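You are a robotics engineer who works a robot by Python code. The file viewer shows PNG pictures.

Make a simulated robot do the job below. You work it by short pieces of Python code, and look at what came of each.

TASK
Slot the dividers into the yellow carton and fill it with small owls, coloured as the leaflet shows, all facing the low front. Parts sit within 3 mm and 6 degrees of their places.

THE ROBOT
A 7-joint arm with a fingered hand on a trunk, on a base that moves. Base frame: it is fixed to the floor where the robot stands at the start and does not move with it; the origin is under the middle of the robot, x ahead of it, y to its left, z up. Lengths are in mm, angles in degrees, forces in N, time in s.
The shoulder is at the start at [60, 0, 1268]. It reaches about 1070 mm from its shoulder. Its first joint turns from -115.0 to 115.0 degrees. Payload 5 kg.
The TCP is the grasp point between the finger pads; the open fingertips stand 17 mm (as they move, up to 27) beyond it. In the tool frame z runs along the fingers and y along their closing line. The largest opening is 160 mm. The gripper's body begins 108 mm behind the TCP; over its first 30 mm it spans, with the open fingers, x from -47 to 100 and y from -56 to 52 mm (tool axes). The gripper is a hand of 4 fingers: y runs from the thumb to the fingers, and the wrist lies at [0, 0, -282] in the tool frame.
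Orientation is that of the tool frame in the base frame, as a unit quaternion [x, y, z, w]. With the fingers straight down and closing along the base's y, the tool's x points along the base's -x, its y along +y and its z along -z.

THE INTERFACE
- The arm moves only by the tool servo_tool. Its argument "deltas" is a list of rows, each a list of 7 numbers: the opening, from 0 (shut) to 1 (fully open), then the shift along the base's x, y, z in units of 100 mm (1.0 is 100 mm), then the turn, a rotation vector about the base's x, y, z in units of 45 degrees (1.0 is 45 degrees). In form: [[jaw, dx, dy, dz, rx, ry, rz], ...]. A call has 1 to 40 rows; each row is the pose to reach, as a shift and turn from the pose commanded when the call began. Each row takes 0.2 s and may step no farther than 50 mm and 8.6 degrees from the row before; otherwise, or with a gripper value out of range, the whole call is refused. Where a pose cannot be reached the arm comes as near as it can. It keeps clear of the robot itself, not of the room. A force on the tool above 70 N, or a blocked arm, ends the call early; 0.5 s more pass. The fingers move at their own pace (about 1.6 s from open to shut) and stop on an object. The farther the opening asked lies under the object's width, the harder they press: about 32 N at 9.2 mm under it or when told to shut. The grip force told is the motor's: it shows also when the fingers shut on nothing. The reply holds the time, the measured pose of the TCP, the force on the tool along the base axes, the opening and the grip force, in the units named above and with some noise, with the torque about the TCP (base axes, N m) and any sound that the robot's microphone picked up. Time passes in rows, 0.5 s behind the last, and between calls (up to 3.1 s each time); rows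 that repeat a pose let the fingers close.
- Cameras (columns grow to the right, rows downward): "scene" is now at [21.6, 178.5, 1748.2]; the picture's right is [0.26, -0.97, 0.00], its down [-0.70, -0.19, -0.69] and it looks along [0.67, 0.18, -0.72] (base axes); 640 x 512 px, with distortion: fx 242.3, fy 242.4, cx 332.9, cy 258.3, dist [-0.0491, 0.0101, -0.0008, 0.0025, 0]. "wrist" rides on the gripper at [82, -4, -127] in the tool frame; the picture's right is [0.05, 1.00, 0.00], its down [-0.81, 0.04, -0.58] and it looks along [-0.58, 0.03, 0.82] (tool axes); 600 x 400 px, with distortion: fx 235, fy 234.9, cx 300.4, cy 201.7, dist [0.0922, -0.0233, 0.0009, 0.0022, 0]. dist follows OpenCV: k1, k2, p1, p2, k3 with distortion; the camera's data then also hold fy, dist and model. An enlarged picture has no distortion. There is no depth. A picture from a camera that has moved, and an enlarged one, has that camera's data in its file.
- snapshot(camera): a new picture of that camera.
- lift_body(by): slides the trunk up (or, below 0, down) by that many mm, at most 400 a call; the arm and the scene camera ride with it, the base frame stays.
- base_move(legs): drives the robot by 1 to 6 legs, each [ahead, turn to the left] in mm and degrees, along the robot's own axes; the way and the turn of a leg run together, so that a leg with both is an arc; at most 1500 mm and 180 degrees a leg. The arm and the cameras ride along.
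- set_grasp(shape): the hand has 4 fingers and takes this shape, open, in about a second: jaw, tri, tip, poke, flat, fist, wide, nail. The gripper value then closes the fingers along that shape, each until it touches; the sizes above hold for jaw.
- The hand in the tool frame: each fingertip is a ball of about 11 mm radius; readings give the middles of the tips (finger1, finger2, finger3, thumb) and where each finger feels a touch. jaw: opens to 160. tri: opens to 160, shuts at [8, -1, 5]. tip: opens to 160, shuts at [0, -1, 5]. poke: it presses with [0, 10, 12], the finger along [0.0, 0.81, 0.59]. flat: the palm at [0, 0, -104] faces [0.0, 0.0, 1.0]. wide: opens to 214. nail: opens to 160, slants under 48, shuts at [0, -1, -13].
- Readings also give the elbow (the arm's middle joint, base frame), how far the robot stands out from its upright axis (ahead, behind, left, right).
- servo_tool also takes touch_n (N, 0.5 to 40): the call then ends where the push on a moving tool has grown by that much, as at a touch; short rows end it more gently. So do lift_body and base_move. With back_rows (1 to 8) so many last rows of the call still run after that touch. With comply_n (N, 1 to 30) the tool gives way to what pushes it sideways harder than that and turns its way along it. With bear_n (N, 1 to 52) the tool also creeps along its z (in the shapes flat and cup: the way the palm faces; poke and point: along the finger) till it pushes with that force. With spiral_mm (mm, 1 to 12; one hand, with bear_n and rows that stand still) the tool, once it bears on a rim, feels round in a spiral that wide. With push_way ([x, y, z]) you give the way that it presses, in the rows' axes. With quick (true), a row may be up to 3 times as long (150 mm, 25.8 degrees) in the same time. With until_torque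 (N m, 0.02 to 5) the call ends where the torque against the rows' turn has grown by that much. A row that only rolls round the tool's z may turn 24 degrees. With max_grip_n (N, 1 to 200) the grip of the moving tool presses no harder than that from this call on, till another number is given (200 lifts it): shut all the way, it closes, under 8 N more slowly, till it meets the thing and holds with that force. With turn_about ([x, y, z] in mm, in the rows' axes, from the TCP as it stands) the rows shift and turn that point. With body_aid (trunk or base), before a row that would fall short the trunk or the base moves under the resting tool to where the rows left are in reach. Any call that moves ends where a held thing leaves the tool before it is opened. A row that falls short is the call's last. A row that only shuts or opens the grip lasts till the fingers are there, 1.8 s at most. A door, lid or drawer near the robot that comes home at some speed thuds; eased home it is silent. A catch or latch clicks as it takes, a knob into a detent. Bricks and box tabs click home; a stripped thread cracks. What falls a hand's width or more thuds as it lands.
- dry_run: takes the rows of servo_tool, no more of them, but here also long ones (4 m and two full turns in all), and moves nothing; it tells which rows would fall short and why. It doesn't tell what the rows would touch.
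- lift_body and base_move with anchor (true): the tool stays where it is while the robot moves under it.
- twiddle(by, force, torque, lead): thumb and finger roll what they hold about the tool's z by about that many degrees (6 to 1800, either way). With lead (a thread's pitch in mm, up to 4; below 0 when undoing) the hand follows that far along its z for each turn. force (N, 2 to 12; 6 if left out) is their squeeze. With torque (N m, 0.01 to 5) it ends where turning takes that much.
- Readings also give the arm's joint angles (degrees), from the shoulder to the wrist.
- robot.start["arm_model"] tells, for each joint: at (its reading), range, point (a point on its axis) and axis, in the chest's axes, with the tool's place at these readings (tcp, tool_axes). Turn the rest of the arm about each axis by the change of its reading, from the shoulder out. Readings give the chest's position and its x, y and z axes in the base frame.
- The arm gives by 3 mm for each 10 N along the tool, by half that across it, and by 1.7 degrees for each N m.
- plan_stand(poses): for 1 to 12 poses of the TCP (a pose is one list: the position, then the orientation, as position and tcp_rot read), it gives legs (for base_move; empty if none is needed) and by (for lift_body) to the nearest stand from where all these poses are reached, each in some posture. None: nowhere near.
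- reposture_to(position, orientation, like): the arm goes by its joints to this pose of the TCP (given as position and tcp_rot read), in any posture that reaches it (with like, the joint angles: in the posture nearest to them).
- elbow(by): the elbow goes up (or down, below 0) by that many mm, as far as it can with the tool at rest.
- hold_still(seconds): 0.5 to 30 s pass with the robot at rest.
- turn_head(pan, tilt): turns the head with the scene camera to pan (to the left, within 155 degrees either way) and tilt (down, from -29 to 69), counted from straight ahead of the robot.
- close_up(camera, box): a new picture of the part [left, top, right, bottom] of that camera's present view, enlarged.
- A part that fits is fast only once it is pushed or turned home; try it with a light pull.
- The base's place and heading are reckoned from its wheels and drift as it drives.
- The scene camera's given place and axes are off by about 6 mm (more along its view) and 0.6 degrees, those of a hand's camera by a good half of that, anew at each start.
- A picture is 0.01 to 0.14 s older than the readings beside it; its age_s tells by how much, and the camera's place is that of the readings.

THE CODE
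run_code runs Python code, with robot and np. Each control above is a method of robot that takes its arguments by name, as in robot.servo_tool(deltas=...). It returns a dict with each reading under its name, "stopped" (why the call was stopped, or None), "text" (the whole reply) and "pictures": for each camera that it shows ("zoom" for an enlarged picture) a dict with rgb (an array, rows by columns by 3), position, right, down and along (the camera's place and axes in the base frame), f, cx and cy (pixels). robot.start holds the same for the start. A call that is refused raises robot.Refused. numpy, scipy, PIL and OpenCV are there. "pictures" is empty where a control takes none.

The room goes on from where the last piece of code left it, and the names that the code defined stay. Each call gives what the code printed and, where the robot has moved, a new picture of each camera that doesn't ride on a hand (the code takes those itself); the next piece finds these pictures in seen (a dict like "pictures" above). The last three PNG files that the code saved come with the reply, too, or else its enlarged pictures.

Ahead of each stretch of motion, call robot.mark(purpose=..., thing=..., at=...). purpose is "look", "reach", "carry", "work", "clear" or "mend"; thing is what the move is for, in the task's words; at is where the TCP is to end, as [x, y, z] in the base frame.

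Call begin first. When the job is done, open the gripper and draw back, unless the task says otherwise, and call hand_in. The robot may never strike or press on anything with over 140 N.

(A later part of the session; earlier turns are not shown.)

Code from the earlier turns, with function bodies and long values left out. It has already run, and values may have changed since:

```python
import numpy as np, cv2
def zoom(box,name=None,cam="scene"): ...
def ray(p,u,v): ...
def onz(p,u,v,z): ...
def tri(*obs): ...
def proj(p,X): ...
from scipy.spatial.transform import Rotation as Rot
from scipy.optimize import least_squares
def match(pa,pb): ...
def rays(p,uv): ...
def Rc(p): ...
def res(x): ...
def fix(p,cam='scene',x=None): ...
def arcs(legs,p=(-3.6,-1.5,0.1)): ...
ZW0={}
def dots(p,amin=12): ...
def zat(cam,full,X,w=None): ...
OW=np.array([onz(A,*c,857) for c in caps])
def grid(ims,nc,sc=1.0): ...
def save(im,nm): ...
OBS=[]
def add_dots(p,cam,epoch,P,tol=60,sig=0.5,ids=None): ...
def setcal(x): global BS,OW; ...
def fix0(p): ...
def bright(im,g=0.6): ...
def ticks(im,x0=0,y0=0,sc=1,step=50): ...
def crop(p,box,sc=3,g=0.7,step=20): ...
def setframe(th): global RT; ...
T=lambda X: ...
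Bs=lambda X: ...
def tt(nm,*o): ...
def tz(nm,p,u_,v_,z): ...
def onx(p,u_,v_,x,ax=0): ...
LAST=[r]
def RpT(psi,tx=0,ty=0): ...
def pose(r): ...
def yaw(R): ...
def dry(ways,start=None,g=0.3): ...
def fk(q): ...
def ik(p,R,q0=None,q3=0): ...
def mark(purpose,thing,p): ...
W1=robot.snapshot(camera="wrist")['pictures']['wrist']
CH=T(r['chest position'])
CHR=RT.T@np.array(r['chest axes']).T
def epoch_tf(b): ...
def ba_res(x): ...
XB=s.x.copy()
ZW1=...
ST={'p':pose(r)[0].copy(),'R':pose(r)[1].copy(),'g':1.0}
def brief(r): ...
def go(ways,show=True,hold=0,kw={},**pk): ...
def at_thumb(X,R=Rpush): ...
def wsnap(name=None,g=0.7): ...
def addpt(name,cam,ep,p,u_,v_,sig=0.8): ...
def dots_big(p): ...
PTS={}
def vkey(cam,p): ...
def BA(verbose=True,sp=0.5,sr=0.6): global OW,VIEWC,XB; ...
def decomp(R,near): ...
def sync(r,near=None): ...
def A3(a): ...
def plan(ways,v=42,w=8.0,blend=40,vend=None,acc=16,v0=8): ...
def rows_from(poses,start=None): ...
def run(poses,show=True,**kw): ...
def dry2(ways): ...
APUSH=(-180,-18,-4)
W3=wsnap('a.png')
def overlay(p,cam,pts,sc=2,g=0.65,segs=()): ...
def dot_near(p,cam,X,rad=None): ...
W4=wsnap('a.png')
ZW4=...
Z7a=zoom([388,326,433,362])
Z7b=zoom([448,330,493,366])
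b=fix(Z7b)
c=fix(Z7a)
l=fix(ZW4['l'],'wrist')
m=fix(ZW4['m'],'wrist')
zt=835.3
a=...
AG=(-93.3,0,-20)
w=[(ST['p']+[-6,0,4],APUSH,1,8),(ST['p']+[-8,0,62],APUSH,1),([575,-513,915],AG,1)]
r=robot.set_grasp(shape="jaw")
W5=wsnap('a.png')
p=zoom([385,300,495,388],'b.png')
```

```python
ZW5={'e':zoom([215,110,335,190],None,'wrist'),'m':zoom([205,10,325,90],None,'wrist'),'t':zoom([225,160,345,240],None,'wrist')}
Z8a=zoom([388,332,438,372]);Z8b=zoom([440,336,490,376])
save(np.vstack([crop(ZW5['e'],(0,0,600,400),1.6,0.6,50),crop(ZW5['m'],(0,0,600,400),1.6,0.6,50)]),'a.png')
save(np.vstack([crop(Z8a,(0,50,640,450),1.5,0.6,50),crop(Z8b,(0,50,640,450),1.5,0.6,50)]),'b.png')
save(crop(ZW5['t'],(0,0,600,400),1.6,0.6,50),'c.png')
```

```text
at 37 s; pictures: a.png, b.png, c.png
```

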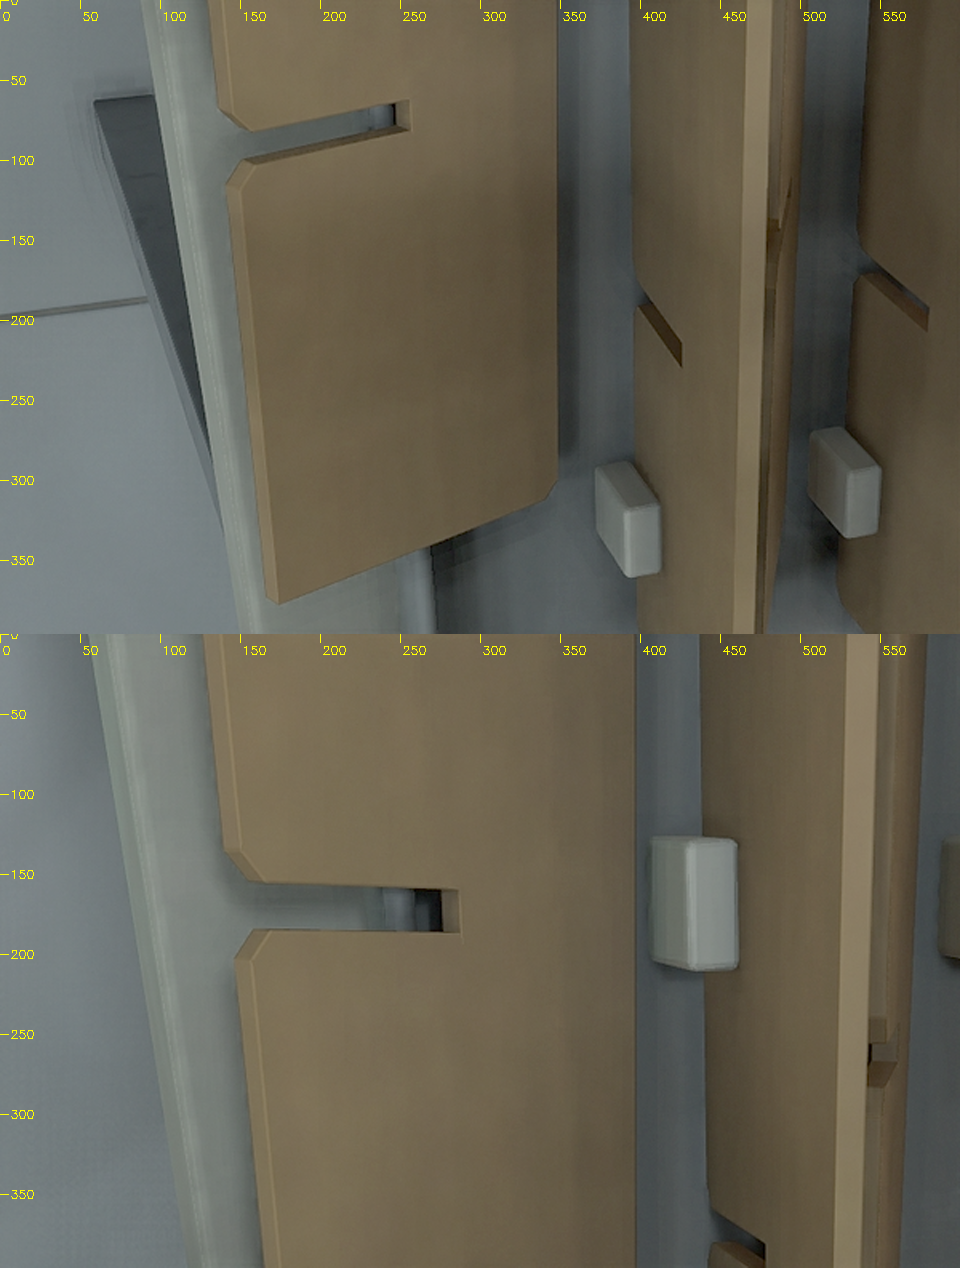

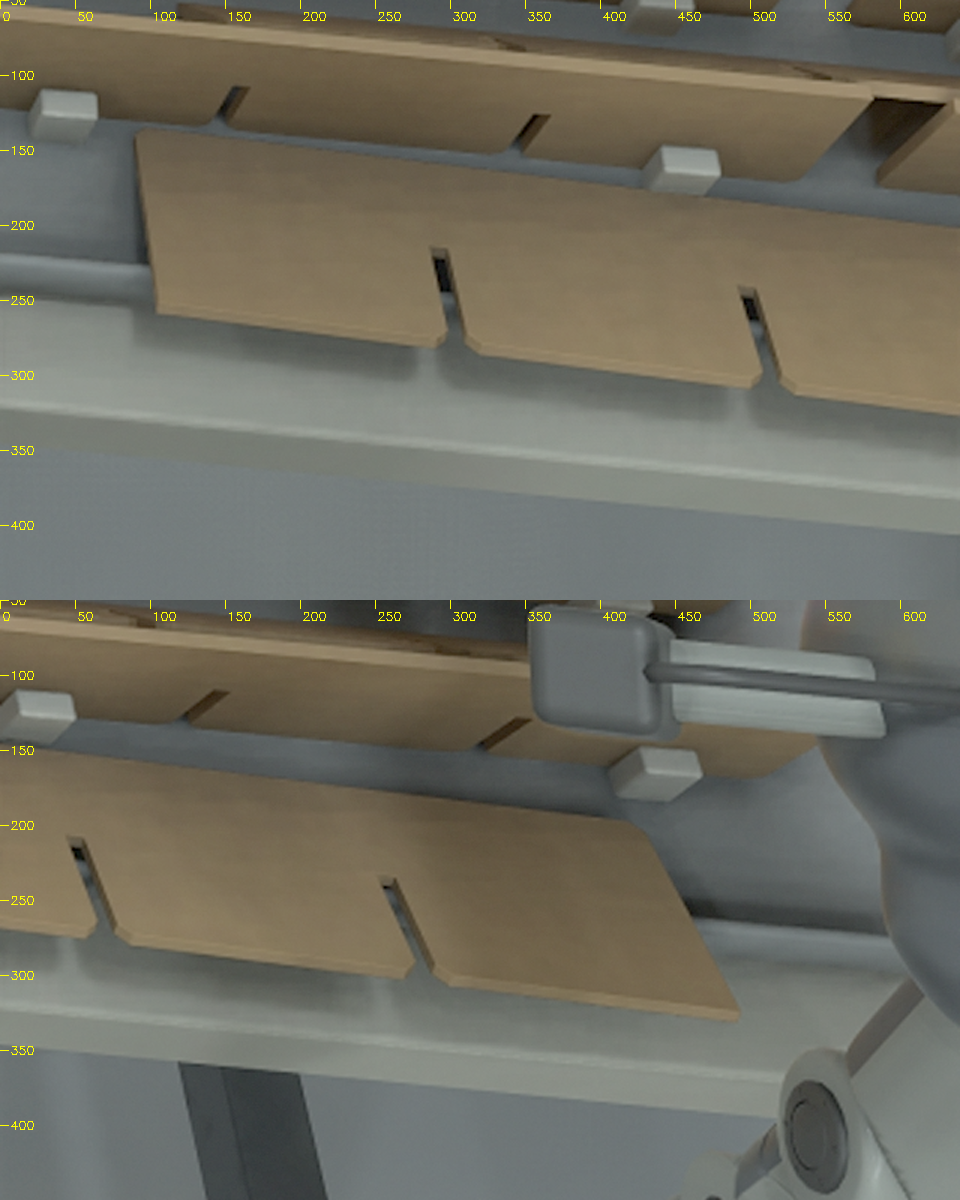

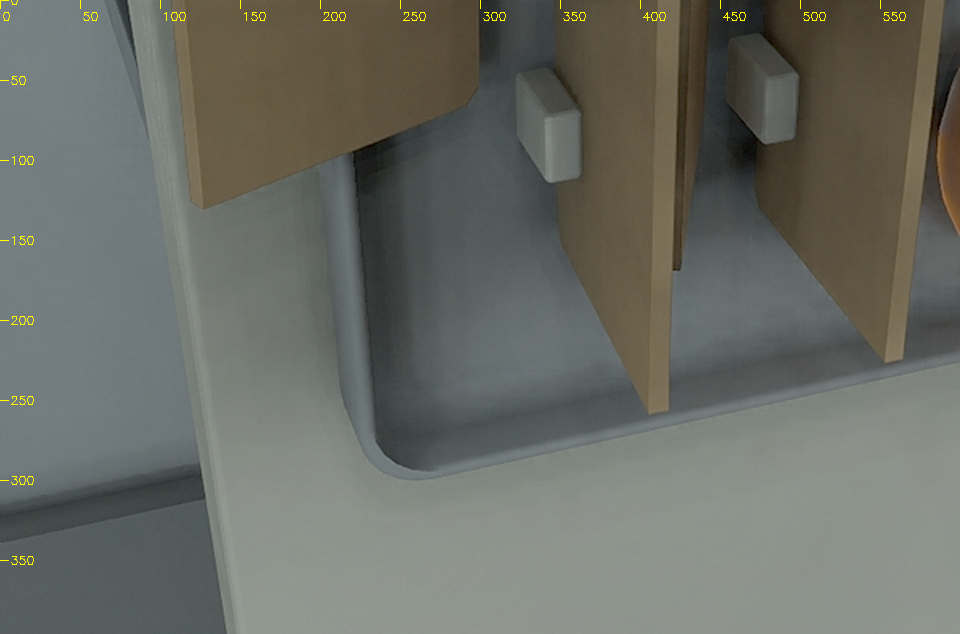

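```python
for i in (10,11,7):
    p=zat('wrist',W5,OW[i]);b=dot_near(p,'wrist',OW[i]);print(i,b)
    if b and i!=7: addpt(i,'wrist',2,p,*b[1],1.2)
s=BA()
e=fix(ZW5['e'],'wrist');m=fix(ZW5['m'],'wrist');t=fix(ZW5['t'],'wrist');a=fix(Z8a);b=fix(Z8b)
tt('top R upper',(e,174,377),(b,492,324))
tt('bottom R upper',(e,347.5,300),(b,419,195))
tt('slot4 bottom R upper',(e,255.5,81),(b,263,233.5))
tt('slot3 bottom R upper',(m,287,186.5),(b,56,207.5))
tt('slot3 chamfer R upper',(m,158,203),(b,88,274))
tt('slot4 chamfer R upper',(e,151,122),(b,299,302))
tt('SFR top R back',(t,417,256),(fix(Z7b),537,208))
for z in (808,812,816): tz('top L upper',a,105,254,z)
tz('bottom L upper',a,99,136,790)
for z in (780,783,786):
    tz('table edge',t,130,300,z);tz('table edge',m,100,200,z);tz('table edge',b,300,348,z);tz('table edge',a,300,353,z)
for z in (794,797,800): tz('rim',t,222,200,z);tz('rim',b,520,271,z)
```

```text
10 (np.float64(13.82616353647998), array([297.27, 211.57]), np.int32(1859))
11 (np.float64(10.317845214388573), array([303.45, 208.53]), np.int32(818))
7 (np.float64(11.817808409083623), array([333.38, 212.23]), np.int32(1264))
scene [-1.62 -1.47 -8.99  6.36  3.86  0.59] [0.63 0.99 1.06 0.74 1.48 1.69]
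wrist [ 2.03 -0.99 -8.04  3.   -3.61  2.67] [0.67 1.13 1.26 0.63 1.24 1.89]
capz 873.9098764410285 2.416008652308214 res 0.18732513668550083 [('scene', 4, [3.3, 3.2])]
view dev rms [0.15 0.14 0.23 0.26 0.24 0.16] 11
top R upper [ 558.39 -560.84  814.02] [0.5, 0.5]
bottom R upper [ 601.1  -557.03  800.1 ] [0.3, 0.3]
slot4 bottom R upper [ 583.95 -505.07  799.96] [0.4, 0.4]
slot3 bottom R upper [ 586.51 -442.68  798.29] [0.3, 0.3]
slot3 chamfer R upper [ 563.58 -444.22  807.91] [0.0, 0.0]
slot4 chamfer R upper [ 561.96 -508.81  805.19] [0.7, 0.7]
SFR top R back [ 616.83 -592.93  837.88] [0.2, 0.2]
top L upper [ 569.09 -253.55  808.  ]
top L upper [ 567.65 -252.63  812.  ]
top L upper [ 566.21 -251.71  816.  ]
bottom L upper [ 612.99 -258.49  790.  ]
table edge [ 556.66 -635.24  780.  ]
table edge [ 557.15 -445.4   780.  ]
table edge [ 557.01 -517.52  780.  ]
table edge [ 554.52 -317.92  780.  ]
table edge [ 556.41 -632.81  783.  ]
table edge [ 556.91 -445.22  783.  ]
table edge [ 556.   -516.03  783.  ]
table edge [ 553.52 -317.05  783.  ]
table edge [ 556.17 -630.38  786.  ]
table edge [ 556.66 -445.04  786.  ]
table edge [ 554.99 -514.53  786.  ]
table edge [ 552.51 -316.18  786.  ]
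rim [ 581.6  -598.31  794.  ]
rim [ 582.43 -584.93  794.  ]
rim [ 581.03 -596.19  797.  ]
rim [ 581.32 -583.2   797.  ]
rim [ 580.46 -594.08  800.  ]
rim [ 580.21 -581.47  800.  ]
at 37 s; pictures: 151_zoom.png, 152_zoom.png, 153_zoom.png
```

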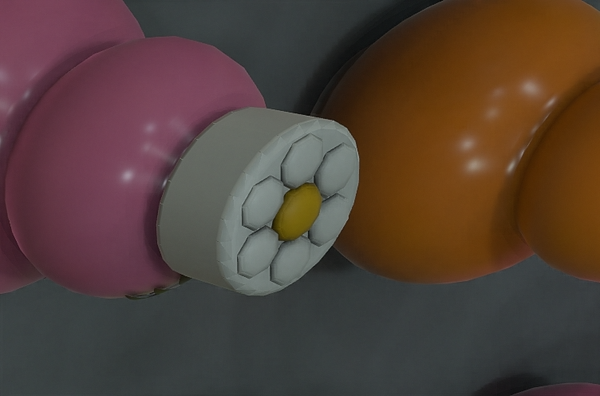

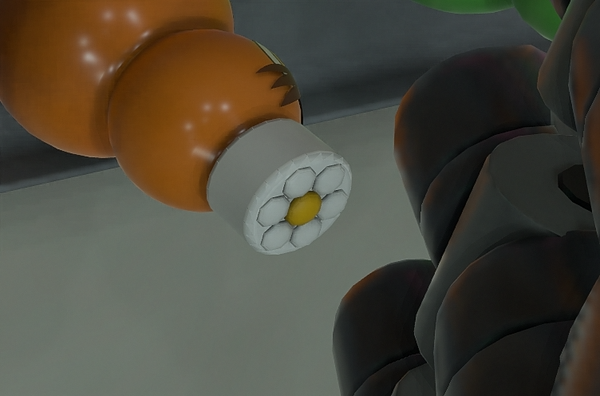

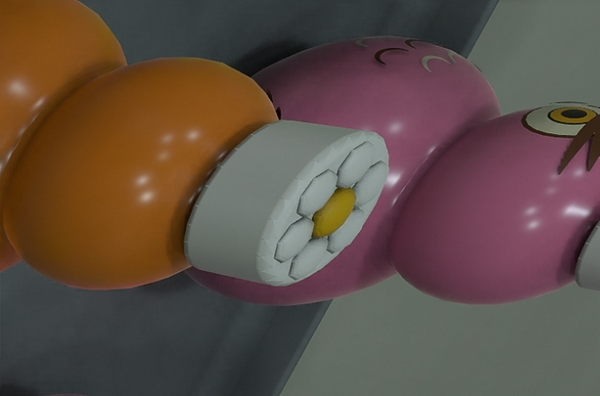

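```python
addpt('SBR_Rf','wrist',2,ZW5['t'],553,226);addpt('SBR_Rb','wrist',2,ZW5['t'],564.5,224)
addpt('SBR_Rb','wrist',2,ZW1['r'],178,381);addpt('SBR_Rf','wrist',2,ZW1['r'],176.5,368.5)
addpt('SBR_Rf','wrist',1,ZW0['dr'],78.5,152);addpt('SBR_Rb','wrist',1,ZW0['dr'],80.5,169)
addpt('SFR_Rb','wrist',2,ZW5['t'],417,256);addpt('SFR_Rb','wrist',2,ZW1['r'],149,214.5);addpt('SFR_Rb','wrist',2,ZW4['r'],546,127.5);addpt('SFR_Rb','scene',2,Z7b,537,208,1.5)
for pz in (zoom([372,258,478,343]),zoom([400,262,506,347])): print(add_dots(pz,'scene',2,OW,12))
Z8t=pz
s=BA(sp=0.25,sr=0.35)
for k,v in PTS.items(): print(k,T(v))
def fit_rigid(obs,x0,prior=None):
    def f(x):
        R=Rot.from_rotvec(x[3:]).as_matrix();o=[]
        for p,cam,X,uv in obs: o+=list(proj(fix(p,cam),Bs(x[:3]+R@np.array(X,float)))[0]-uv)
        return np.r_[o,prior(x) if prior else []]
    s=least_squares(f,x0,x_scale=[1,1,1,.01,.01,.01]);print('fit res',s.fun.round(1))
    return s.x[:3],Rot.from_rotvec(s.x[3:]).as_matrix()
# plate frame: origin bottom edge middle, x = normal (upper/back face +), y along (left), z = up the plate
LL=307.3;SL=[93.4,31.15,-31.15,-93.4]
obs=[(ZW5['e'],'wrist',(1.5,-LL/2,48),(174,377)),(ZW5['e'],'wrist',(1.5,SL[3]-1.9,23.7),(255.5,81)),(ZW5['m'],'wrist',(1.5,SL[2]-1.9,23.7),(287,186.5)),(ZW5['m'],'wrist',(1.5,SL[2]+1.9,23.7),(286,159.5)),
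(ZW5['m'],'wrist',(1.5,SL[2]-4.4,48),(158,203)),(ZW5['e'],'wrist',(1.5,SL[3]-4.4,48),(151,122)),(ZW5['e'],'wrist',(1.5,-LL/2+2.5,0),(347.5,300)),
(Z8b,'scene',(1.5,-LL/2,48),(492,324)),(Z8a,'scene',(1.5,LL/2,48),(105,254)),(Z8a,'scene',(1.5,LL/2-2.5,0),(99,136)),(Z8a,'scene',(1.5,SL[0],23.7),(292,215)),(Z8a,'scene',(1.5,SL[1],23.7),(498,241)),(Z8b,'scene',(1.5,SL[3],23.7),(258,233))]
PO,PR=fit_rigid(obs,np.r_[607,-408,788,0,-1.2,-0.03]);print(PO,PR)
for X in [(0,LL/2,0),(0,-LL/2,0),(0,LL/2,48),(0,-LL/2,48)]: print(X,PO+PR@X)
```

```text
14
11
scene [-1.73 -2.01 -9.72  6.71  5.8   2.47] [0.56 0.67 0.66 0.63 1.18 1.29]
wrist [ 2.29 -0.55 -8.88  2.27 -5.11  5.48] [0.54 0.81 0.84 0.46 0.98 1.47]
capz 870.5562536590262 1.8605675231958243 res 0.20898654756892887 [('scene', 4, [3.3, 3.4])]
view dev rms [0.12 0.12 0.15 0.2  0.24 0.16] 13
L1_Lo [ 613.97 -210.56  827.44]
L2_Lo [ 623.01 -267.71  825.61]
SBL_Lb [ 656.08 -213.75  829.44]
SBL_Rb [ 657.05 -396.5   829.7 ]
SBR_Lb [ 657.02 -413.59  829.01]
SFL_Lb [ 619.72 -214.04  829.61]
SFL_Rf [ 616.96 -396.73  828.94]
SFR_Lf [ 616.07 -413.71  828.11]
SBR_Rb [ 658.14 -596.37  829.63]
SBR_Rf [ 655.18 -596.33  829.38]
SFR_Rb [ 619.98 -596.93  829.03]
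fit res [ 1.1 -1.8  0.1 -0.4 -0.7  0.1 -0.8 -0.1  0.9 -0.6  0.1 -6.8 -0.   2.9  2.8 -0.9  2.  -1.4  0.9  0.6  2.8  1.2  1.7  0.4  1.   0.4]
[ 608.72 -411.25  784.2 ] [[ 0.4   0.04 -0.92]
 [ 0.01  1.    0.05]
 [ 0.92 -0.03  0.4 ]]
(0, 153.65, 0) [ 614.65 -257.78  779.64]
(0, -153.65, 0) [ 602.79 -564.72  788.76]
(0, 153.65, 48) [ 570.67 -255.52  798.75]
(0, -153.65, 48) [ 558.82 -562.46  807.87]
at 37 s; pictures: 154_zoom.png, 155_zoom.png
```

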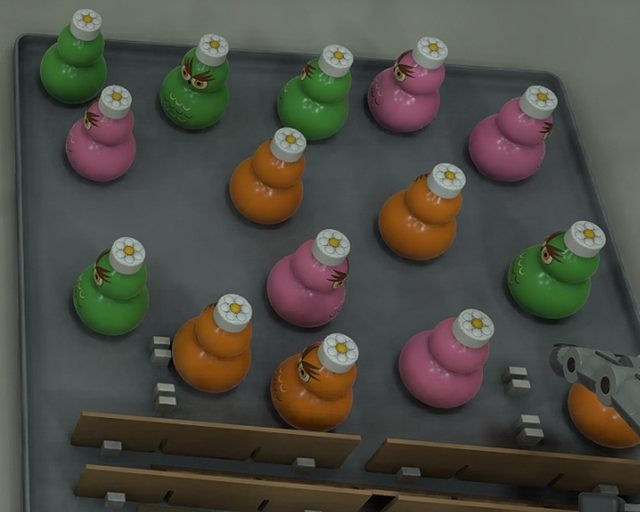

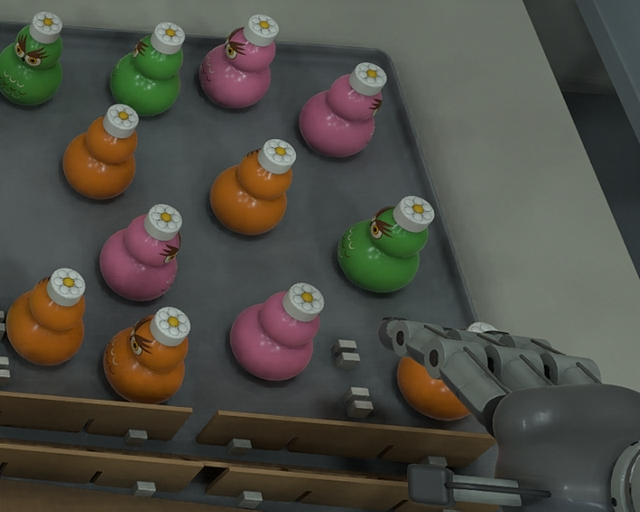

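```python
def ballring(p,cam,C,rad=11,x=None,n=60):
    q=fix(p,cam,x);o=q['position'];C=Bs(C);d=C-o;D_=np.linalg.norm(d);d/=D_
    e1=np.cross(d,[0.3,0.5,0.8]);e1/=np.linalg.norm(e1);e2=np.cross(d,e1)
    rr=rad*np.sqrt(1-(rad/D_)**2);c=C-d*rad*rad/D_
    a=np.linspace(0,2*np.pi,n);return proj(q,c+rr*(np.outer(np.cos(a),e1)+np.outer(np.sin(a),e2)))
def drawring(im,uv,sc,col):
    cv2.polylines(im,[np.round(((uv+.5)*sc-.5)*16).astype(np.int32)],False,col,1,cv2.LINE_AA,4)
r=LAST[0];p,R=pose(r);tips=[p+R@np.array(t_) for t_ in r['fingertips']]
ZT=zoom([90,150,190,217],None,'wrist');ZF=zoom([385,125,565,245],None,'wrist')
ims=[]
for z_ in (ZT,ZF):
    im=cv2.resize(bright(z_['rgb'],0.5),None,fx=1.8,fy=1.8,interpolation=cv2.INTER_CUBIC)
    for t_ in tips:
        drawring(im,ballring(z_,'wrist',t_),1.8,(255,0,0));drawring(im,ballring(z_,'wrist',t_,x=np.array([2,-0.38,-8.65,3.38,-2,0.8])),1.8,(0,255,255))
    ims.append(im)
save(np.vstack(ims),'a.png')
```

```text
at 37 s; pictures: a.png
```

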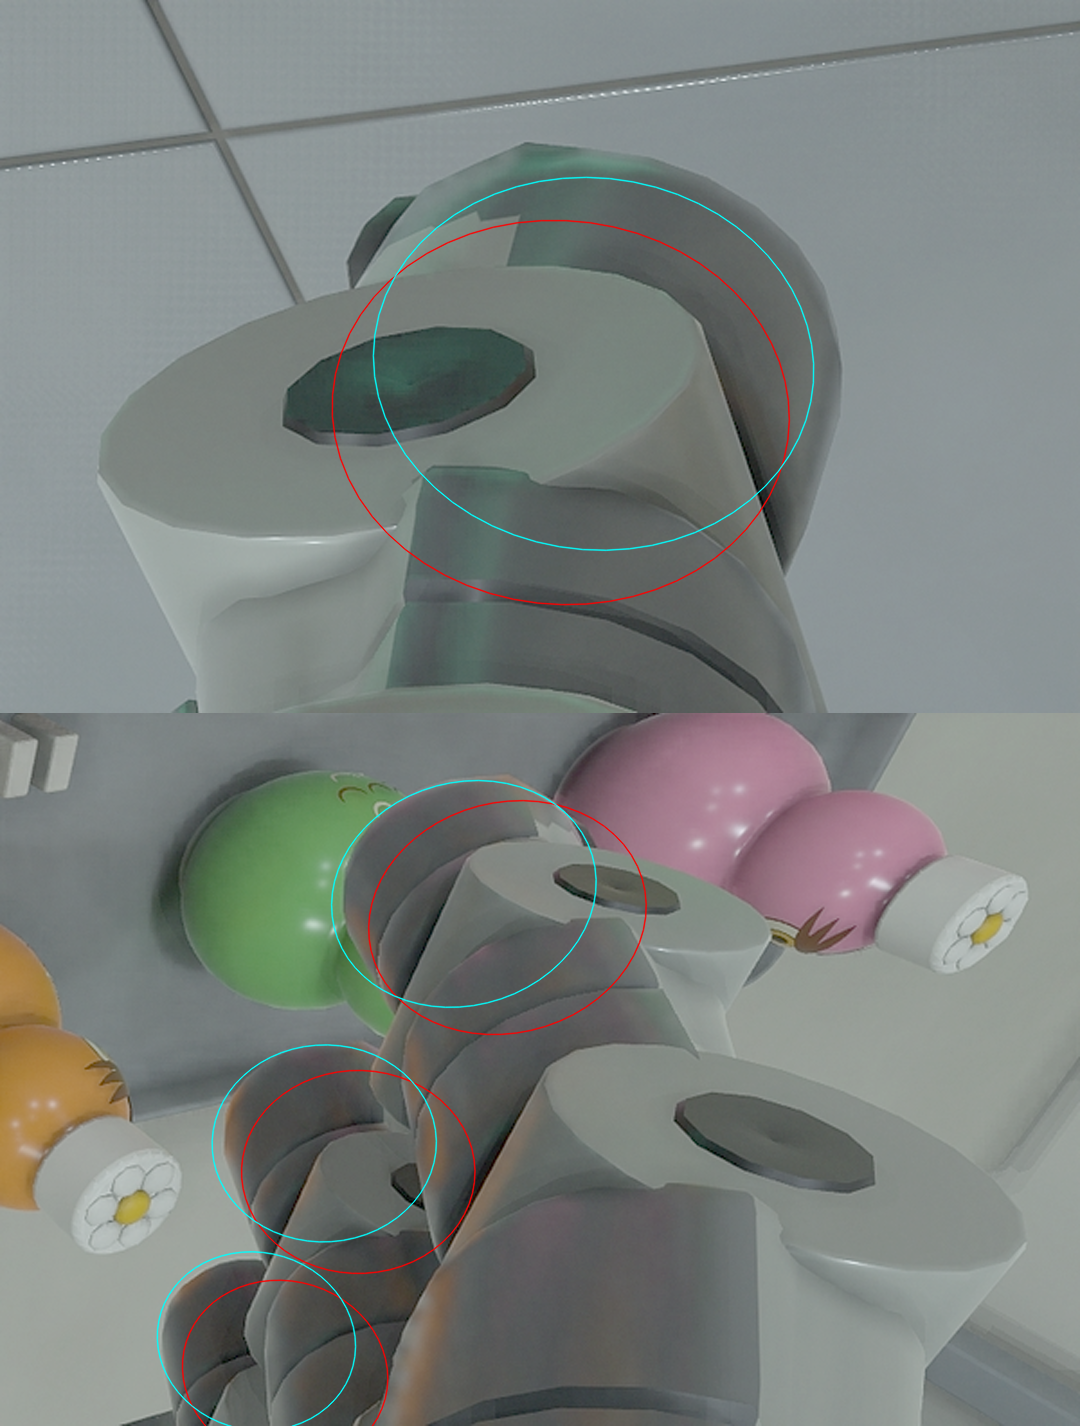

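```python
sil=[(ZT,3,13,[(600,150),(700,182),(790,240),(828,310),(841,370),(838,430)],0),(ZF,0,11,[(345,880),(362,835),(410,795),(470,778)],713),(ZF,1,11,[(224,1125),(240,1080),(280,1052),(320,1044)],713),(ZF,2,11,[(162,1330),(175,1290),(215,1265)],713)]
for name,tp in (('nominal',[[30,91,6],[0,91,6],[-30,91,6],[0,-93,4]]),('read',r['fingertips'])):
  def f(x):
    o=[]
    for z_,k,rad,pts,oy in sil:
        q=fix(z_,'wrist',np.r_[2.1,-0.6,-8.6,x[:3]]);C=Bs(p+R@np.array(tp[k],float))
        for u_,v_ in pts:
            a,d=ray(q,(u_+.5)/1.8-.5,(v_-oy+.5)/1.8-.5);w=C-a;o.append(np.linalg.norm(w-d*(w@d))-rad)
    return o
  s=least_squares(f,[3,-2,1]);print(name,s.x,np.round(s.fun,1))
```

```text
nominal [ 3.05 -2.43  2.06] [-0.1 -0.3  0.1 -0.1 -0.   0.2 -1.  -0.5 -0.3 -0.1  1.1  1.6  1.   0.3 -0.9 -0.4 -0.6]
read [ 3.37 -2.19  2.05] [-0.3 -0.5  0.1 -0.1  0.   0.3 -0.3  0.2  0.2  0.1 -0.5  0.4  0.4  0.2 -0.   0.3 -0.4]
at 37 s; pictures: none, as the robot has not moved
```

```python
import inspect
_src='''
def BA(verbose=True,sp=0.6,sr=0.8):
    global XB,OW
    ids=sorted({o[4] for o in OBS if isinstance(o[4],str)})
    vk=[];vi=[]
    for cam,ep,p,*_ in OBS:
        if '_R' not in p: p['_R']=Rc(p)
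        for j,(c,q) in enumerate(vk):
            if c==cam and np.linalg.norm(q['position']-p['position'])<0.3 and abs(q['_R']-p['_R']).max()<1e-3: break
        else: vk.append((cam,p));j=len(vk)-1
        vi.append(j)
    vi=np.array(vi);nv=len(vk)
    for nm in ids:
        if nm not in PTS: PTS[nm]=tri(*[(fix(o[2],o[0]),*proj(o[2],o[2]['position']+o[2]['_R']@o[3])[0]) for o in OBS if o[4]==nm])[0]
    pi=np.array([15+ids.index(o[4]) if isinstance(o[4],str) else o[4] for o in OBS])
    isw=np.array([o[0]=='wrist' for o in OBS]);ep=np.array([o[1] for o in OBS])
    R0=np.array([o[2]['_R'] for o in OBS]);O0=np.array([o[2]['position'] for o in OBS]);Dd=np.array([o[3][:2]/o[3][2] for o in OBS]);Wt=np.array([o[2]['f']/o[5] for o in OBS])
    def f(x):
        P=np.r_[np.c_[x[16:46].reshape(-1,2),np.full(15,x[15])],x[49:49+3*len(ids)].reshape(-1,3)]
        V=x[49+3*len(ids):].reshape(-1,6);C=np.where(isw[:,None],x[6:12],x[:6])+V[vi]
        o=O0+np.einsum('nij,nj->ni',R0,C[:,3:]);R=R0@Rot.from_rotvec(C[:,:3]/1000).as_matrix()
        E=np.array([x[12:15],x[46:49],[0,0,0]])[ep];Rb=Rot.from_rotvec(np.c_[np.zeros((len(E),2)),E[:,2]/1000]).as_matrix()
        o=np.einsum('nij,nj->ni',Rb,o)+np.c_[E[:,:2],np.zeros(len(E))];R=Rb@R
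        v=np.einsum('nji,nj->ni',R,P[pi]-o)
        e=((v[:,:2]/v[:,2:]-Dd)*Wt[:,None]).ravel()
        return np.r_[e,(x[:6]-[-1.3,1.6,-5.9,6.8,3.5,0.3])/[1,4,4,1.5,3,5],x[6:9]/5,(x[9:12]-[3.25,-2.25,2.05])/0.4,x[12:15]/30,x[46:49]/5,(V/([sr]*3+[sp]*3)).ravel()]
    s=least_squares(f,np.r_[XB[:49],np.array([PTS[i] for i in ids]).ravel(),np.zeros(6*nv)],loss='soft_l1',f_scale=2)
    sd=np.sqrt(np.diag(np.linalg.inv(s.jac.T@s.jac)))
    XB=s.x[:49].copy();setcal(XB)
    for k,nm in enumerate(ids): PTS[nm]=s.x[49+3*k:52+3*k]
    e=s.fun[:2*len(OBS)].reshape(-1,2)
    if verbose:
        print('scene',XB[:6],sd[:6]);print('wrist',XB[6:12],sd[6:12]);print('capz',XB[15],sd[15],'res',abs(e).mean(),[(OBS[i][0],OBS[i][4],e[i].round(1).tolist()) for i in np.where(abs(e).max(1)>2.5)[0]])
        for (c,q),v in zip(vk,s.x[49+3*len(ids):].reshape(-1,6)): print(' ',c,T(q['position']).round(0),v)
    return s
'''
exec(_src)
s=BA()
for k,v in PTS.items(): print(k,T(v))
ZF_=T(PTS['SBL_Lb'])[2]-48;print('floor',ZF_)
obs=[o for o in obs if o[3]!=(151,122)]
def pri(x):
    R=Rot.from_rotvec(x[3:]).as_matrix()
    return []
PO,PR=fit_rigid(obs,np.r_[607,-408,788,0,-1.2,-0.03]);print(PO,PR)
for X in [(0,LL/2,0),(0,-LL/2,0),(0,LL/2,48),(0,-LL/2,48)]: print(X,PO+PR@X)
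```

```text
scene [-1.62 -1.28 -9.15  6.23  3.24  0.28] [0.63 1.07 1.19 0.76 0.9  1.23]
wrist [ 2.38 -1.09 -7.88  3.28 -2.61  1.93] [0.7  1.13 1.39 0.29 0.34 0.37]
capz 875.235219243611 0.6206036362426799 res 0.19181530712996475 [('scene', 4, [3.3, 3.2])]
  scene [ 111.  142. 1748.] [ 0.06  0.03  0.09  0.06 -0.02  0.06]
  scene [ 102.  129. 1743.] [ 0.06  0.28  0.01  0.1  -0.01 -0.07]
  scene [  12.   77. 1758.] [-0.09 -0.33 -0.08 -0.01  0.05 -0.14]
  scene [ 306.  -33. 1743.] [-0.2   0.07  0.31 -0.08  0.01  0.11]
  wrist [ 649. -471. 1176.] [-0.02  0.24 -0.29 -0.08  0.03 -0.16]
  wrist [ 580. -470. 1176.] [-0.16 -0.35 -0.86 -0.51 -0.07 -0.55]
  scene [ 236.  -33. 1743.] [ 0.02 -0.   -0.13 -0.07 -0.1   0.01]
  wrist [ 677. -370. 1090.] [-0.26  0.21  0.   -0.08  0.01  0.17]
  scene [ 236.  -34. 1742.] [ 0.02 -0.13 -0.1  -0.05 -0.    0.01]
  wrist [ 673. -230. 1031.] [ 0.15 -0.01  0.65  0.75 -0.26 -0.2 ]
  wrist [ 532. -431. 1036.] [ 0.54  0.08  0.17  0.31 -1.19  0.09]
  wrist [ 671. -349.  969.] [-0.18 -0.2   0.11 -0.25  0.43  0.35]
  scene [ 236.  -33. 1742.] [-0.07 -0.03 -0.21 -0.03  0.05  0.02]
L1_Lo [ 613.86 -210.22  832.09]
L2_Lo [ 622.84 -267.34  830.31]
SBL_Lb [ 655.95 -213.49  834.14]
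SBL_Rb [ 656.73 -395.99  834.38]
SBR_Lb [ 656.68 -413.06  833.69]
SFL_Lb [ 619.61 -213.72  834.27]
SFL_Rf [ 616.67 -396.19  833.6 ]
SFR_Lf [ 615.76 -413.14  832.77]
SBR_Rb [ 657.68 -595.71  834.13]
SBR_Rf [ 654.72 -595.67  833.89]
SFR_Rb [ 619.47 -596.13  833.62]
floor 786.1449612686165
fit res [ 0.6 -3.9  0.5 -1.8  0.5 -0.4  0.4 -0.5  2.  -2.1  0.3  2.4  3.3  1.4  0.9 -0.6  0.6  0.6  2.3  1.8  1.3  1.3  1.4  1.9]
[ 608.83 -411.3   787.6 ] [[ 0.39  0.04 -0.92]
 [ 0.01  1.    0.05]
 [ 0.92 -0.03  0.39]]
(0, 153.65, 0) [ 615.33 -257.87  782.39]
(0, -153.65, 0) [ 602.33 -564.72  792.81]
(0, 153.65, 48) [ 571.22 -255.37  801.16]
(0, -153.65, 48) [ 558.22 -562.22  811.57]
at 37 s; pictures: none, as the robot has not moved
```

```python
w3=fix(W3,'wrist');w4=fix(W4,'wrist');t=fix(ZW5['t'],'wrist');m4=fix(ZW4['m'],'wrist');w1=fix(W1,'wrist')
def edge_row(p,col,r0,r1):
    g=cv2.GaussianBlur(p['rgb'].astype(np.float32),(5,1),0)[r0:r1,col];d=np.abs(np.diff(g,axis=0)).sum(1);k=int(d[1:-1].argmax())+1
    return r0+k+0.5+(d[k+1]-d[k-1])/(2*(2*d[k]-d[k+1]-d[k-1]))
for z in (776,780,784):
    print(z,'W3',T(onz(w3,250,edge_row(W3,250,172,182),z)),'W4m',T(onz(m4,100,edge_row(ZW4['m'],100,335,365),z)),'W5',T(onz(t,130,300,z)),T(onz(fix(ZW5['m'],'wrist'),86,200,z)))
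Rr=fix(ZW1['r'],'wrist')
for z in (792,796,800):
    print(z,'rim inner: W1',T(onz(Rr,300,42,z)),'W5',T(onz(t,229,200,z)),'| outer W1',T(onz(Rr,300,27,z)),'W4',T(onz(m4,300,278,z)))
save(overlay(ZW5['e'],'wrist',[],segs=[(PO+PR@np.array(a),PO+PR@np.array(b)) for a,b in [((1.5,-LL/2,0),(1.5,-LL/2,48)),((1.5,-LL/2,48),(1.5,0,48)),((-1.5,-LL/2,48),(-1.5,0,48)),((1.5,-LL/2,0),(1.5,0,0))]]),'a.png')
A1=(-92.4,0,-52);A2=(-92.4,0,-42)
dry2([([545,-513,830],A1,0.11),([560,-513,810],A1,0.11),([580,-513,820],A2,0.06),([580,-512,900],(-90,0,0),0),([600,-300,900],(-90,0,0),0),([696,-20,900],(-90,0,0),0)])
for a in (A1,A2): print(np.round(ik([560,-513,810],RpT(*a),q0=np.array([80,60,20,130,0,-40,-40.]),q3=10)[0]))
```

```text
776 W3 [ 556.28 -259.18  776.  ] W4m [ 556.32 -374.    776.  ] W5 [ 556.93 -639.69  776.  ] [ 555.06 -445.98  776.  ]
780 W3 [ 558.15 -258.78  780.  ] W4m [ 558.74 -373.57  780.  ] W5 [ 556.6  -636.45  780.  ] [ 554.76 -445.73  780.  ]
784 W3 [ 560.02 -258.38  784.  ] W4m [ 561.17 -373.14  784.  ] W5 [ 556.28 -633.21  784.  ] [ 554.47 -445.49  784.  ]
792 rim inner: W1 [ 583.41 -564.76  792.  ] W5 [ 583.86 -601.23  792.  ] | outer W1 [ 580.28 -564.38  792.  ] W4 [ 576.92 -413.86  792.  ]
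796 rim inner: W1 [ 583.36 -563.73  796.  ] W5 [ 583.07 -598.41  796.  ] | outer W1 [ 580.26 -563.36  796.  ] W4 [ 579.1  -412.48  796.  ]
800 rim inner: W1 [ 583.31 -562.7   800.  ] W5 [ 582.28 -595.59  800.  ] | outer W1 [ 580.24 -562.33  800.  ] W4 [ 581.28 -411.1   800.  ]
10 every row is in reach

[ 91.  69.  10. 125. -58. -53.  -4.]
[ 84.  63.  10. 128. -52. -43.  -7.]
at 37 s; pictures: scene, a.png
```

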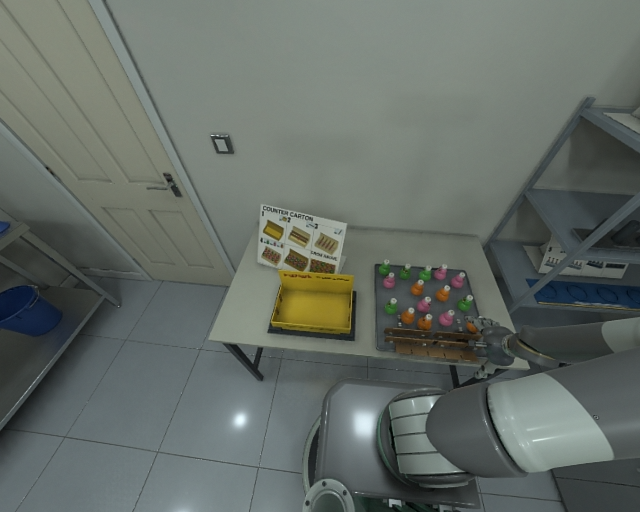

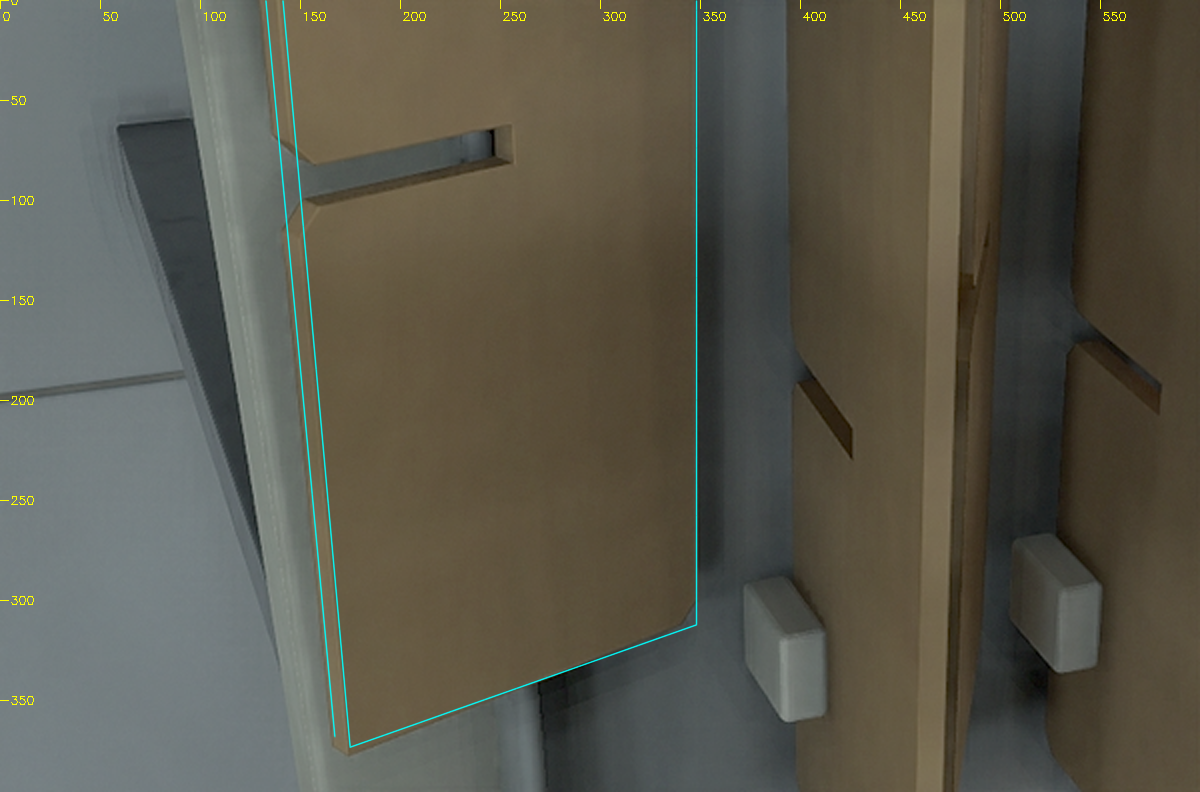

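```python
sync(LAST[0])
def G(w): return w/160.
def tcp_for(tip_world,tip_tool,a): return np.array(tip_world,float)-RpT(*A3(a))@np.array(tip_tool,float)
pre=tcp_for([530,-512,794],[0,-22,7],A1);print(pre)
mark("mend","long divider",pre)
r=go([([528,-512,865],(-92.4,0,-46),G(18)),(pre,A1,G(18),14)],v=26,w=6,blend=25)
def tipsW(r):
    p,R=pose(r);return p+np.array(r['fingertips'])@R.T
print(tipsW(r))
W6=wsnap('a.png')
Z9=zoom([440,325,520,389],'b.png')
```

```text
[ 538.02 -512.92  815.63]
['out of reach, approached as far as the arm can: row 3 (row 3: joint 1, 5 at its end (1 is at the shoulder); short by 3.0 mm and 1.0 degrees)']
t 37.8 p [ 552.68 -511.46  889.1 ] psi -93.2 z [ 0.54  0.   -0.84] F [0.38 0.24 0.5 ] w 101.2 gf 0.1 stop: short
  q [112.3, 58.3, 43.2, 135.6, -161.3, 8.9, 73.1] tips [[29.7, 55.0, 6.7], [-0.1, 56.0, 6.6], [-29.7, 55.1, 7.2], [0.0, -66.8, 5.2]] {}
[[ 603.54 -484.36  914.2 ]
 [ 603.2  -514.17  913.98]
 [ 601.66 -543.69  912.15]
 [ 499.51 -508.29  848.45]]
at 38 s; pictures: scene, a.png, b.png
```

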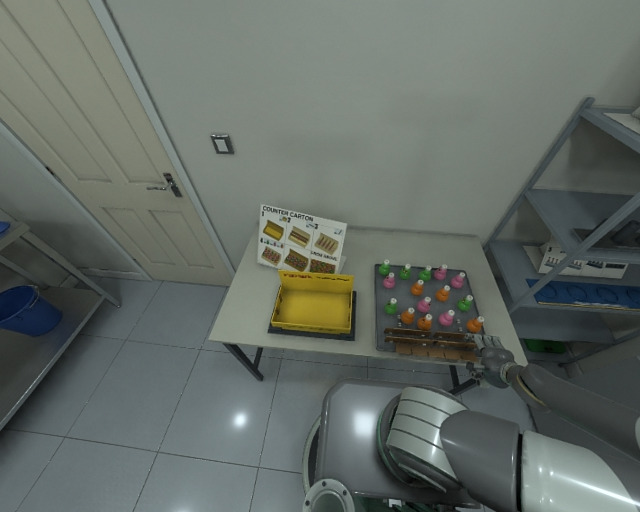

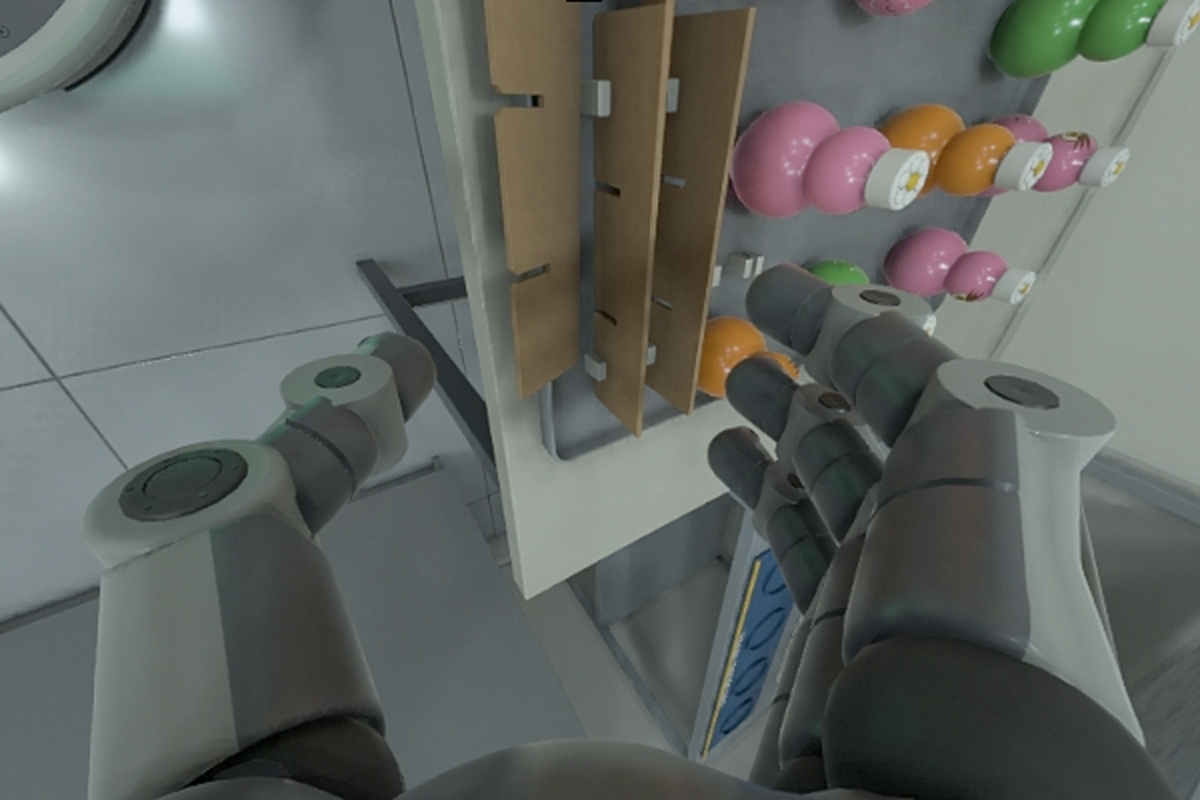

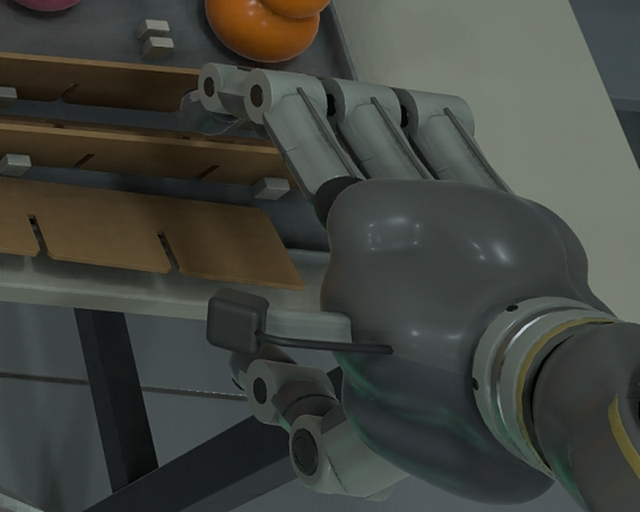

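```python
def chest(r):
    global CH,CHR
    CH=T(r['chest position']);CHR=RT.T@np.array(r['chest axes']).T
def fkT(q):
    a,b,pts=fk(q);return CH+CHR@a,CHR@b,[CH+CHR@x for x in pts]
chest(LAST[0])
qn=np.array(LAST[0]['joint angles']);print(fkT(qn)[0],pose(LAST[0])[0])
hovp=np.array([522,-513,868.]);hova=(-92.4,0,-48)
for q3 in(0,-15):
    qt,e=ik(hovp,RpT(*hova),q0=np.array([80,60,0,130,-50,-50,-5.]),q3=q3);print(np.round(qt),e)
    for s_ in np.linspace(0,1,7):
        p,R,pts=fkT(qn+(qt-qn)*s_);print('  ',p.round(0),R[:,2].round(2),(p+R@[0,-67,5]).round(0),(p+R@[0,56,6]).round(0))
```

```text
[ 552.38 -510.57  890.26] [ 552.68 -511.46  889.1 ]
[ 83.  56.  -0. 133. -60. -58.   6.] 9.185956599504965e-12
   [ 552. -511.  890.] [ 0.54  0.01 -0.84] [ 499. -507.  850.] [ 603. -513.  916.]
   [ 530. -455.  866.] [ 0.5   0.19 -0.85] [ 474. -450.  829.] [ 581. -457.  889.]
   [ 519. -416.  860.] [ 0.51  0.32 -0.8 ] [ 464. -409.  822.] [ 571. -419.  884.]
   [ 520. -402.  862.] [ 0.56  0.36 -0.75] [ 468. -392.  821.] [ 569. -407.  889.]
   [ 526. -415.  864.] [ 0.64  0.32 -0.7 ] [ 478. -403.  819.] [ 573. -422.  895.]
   [ 529. -454.  865.] [ 0.71  0.19 -0.68] [ 485. -444.  815.] [ 573. -460.  900.]
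   [ 522. -513.  868.] [ 0.74 -0.   -0.67] [ 481. -510.  815.] [ 564. -515.  906.]
[ 67.  58. -15. 133. -51. -74.  16.] 3.257499319777404e-13
   [ 552. -511.  890.] [ 0.54  0.01 -0.84] [ 499. -507.  850.] [ 603. -513.  916.]
   [ 527. -432.  859.] [ 0.48  0.25 -0.84] [ 470. -426.  823.] [ 579. -435.  881.]
   [ 513. -382.  852.] [ 0.48  0.4  -0.78] [ 457. -371.  817.] [ 565. -386.  874.]
   [ 513. -366.  854.] [ 0.53  0.45 -0.72] [ 460. -350.  817.] [ 564. -374.  878.]
   [ 520. -386.  855.] [ 0.62  0.39 -0.68] [ 471. -368.  813.] [ 568. -397.  883.]
   [ 525. -438.  856.] [ 0.7   0.23 -0.68] [ 480. -423.  808.] [ 569. -448.  890.]
   [ 522. -513.  868.] [ 0.74 -0.   -0.67] [ 481. -510.  815.] [ 564. -515.  906.]
at 38 s; pictures: none, as the robot has not moved
```

```python
def repost(p,a,like):
    R=RT@RpT(*A3(a))
    r=robot.reposture_to(position=[float(v) for v in Bs(p)],orientation=[float(v) for v in Rot.from_matrix(R).as_quat()],like=[float(v) for v in like])
    LAST[0]=r;sync(r,A3(a)[0]);brief(r);return r
def dry3(ps):
    t_=robot.dry_run(deltas=rows_from(ps[:40]))['text'].split('fingertips')[0].strip();print(len(ps),t_);return 'every row' in t_
qt,e=ik(hovp,RpT(*hova),q0=np.array([80,60,0,130,-50,-50,-5.]),q3=0)
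mark("mend","long divider",hovp)
r=repost(hovp,hova,qt)
ST['g']=r['grip_width']/160
ps=plan([(hovp+[6,0,-25],(-92.4,0,-50),G(18),8),(pre,A1,G(18),8)],blend=10)
if dry3(ps):
    mark("mend","long divider",pre)
    r=run(ps)
print(tipsW(r))
W6=wsnap('a.png')
Z9=zoom([440,325,520,389],'b.png')
```

```text
t 42.2 p [ 522.04 -513.61  867.9 ] psi -93.4 z [ 0.74  0.   -0.67] F [0.19 0.7  0.1 ] w 82.0 gf 0.0 stop: None
  q [83.5, 56.3, 0.3, 133.0, -59.9, -57.8, 5.6] tips [[30.1, 51.2, 5.3], [-0.4, 50.8, 5.8], [-30.5, 51.5, 5.4], [-0.7, -53.9, 4.4]] {}
7 every row is in reach
t 44.1 p [ 537.33 -511.52  816.  ] psi -94.3 z [ 0.79 -0.   -0.61] F [-0.24 -0.2   0.6 ] w 18.4 gf 0.2 stop: None
  q [85.1, 67.6, 2.2, 126.3, -56.5, -61.8, 1.5] tips [[28.9, 18.2, 6.4], [0.2, 18.7, 6.0], [-30.5, 17.9, 5.9], [0.0, -19.7, 1.7]] {}
[[ 554.37 -483.49  827.44]
 [ 553.54 -512.18  827.06]
 [ 552.1  -542.81  825.39]
 [ 526.57 -510.62  799.43]]
at 44 s; pictures: scene, a.png, b.png
```

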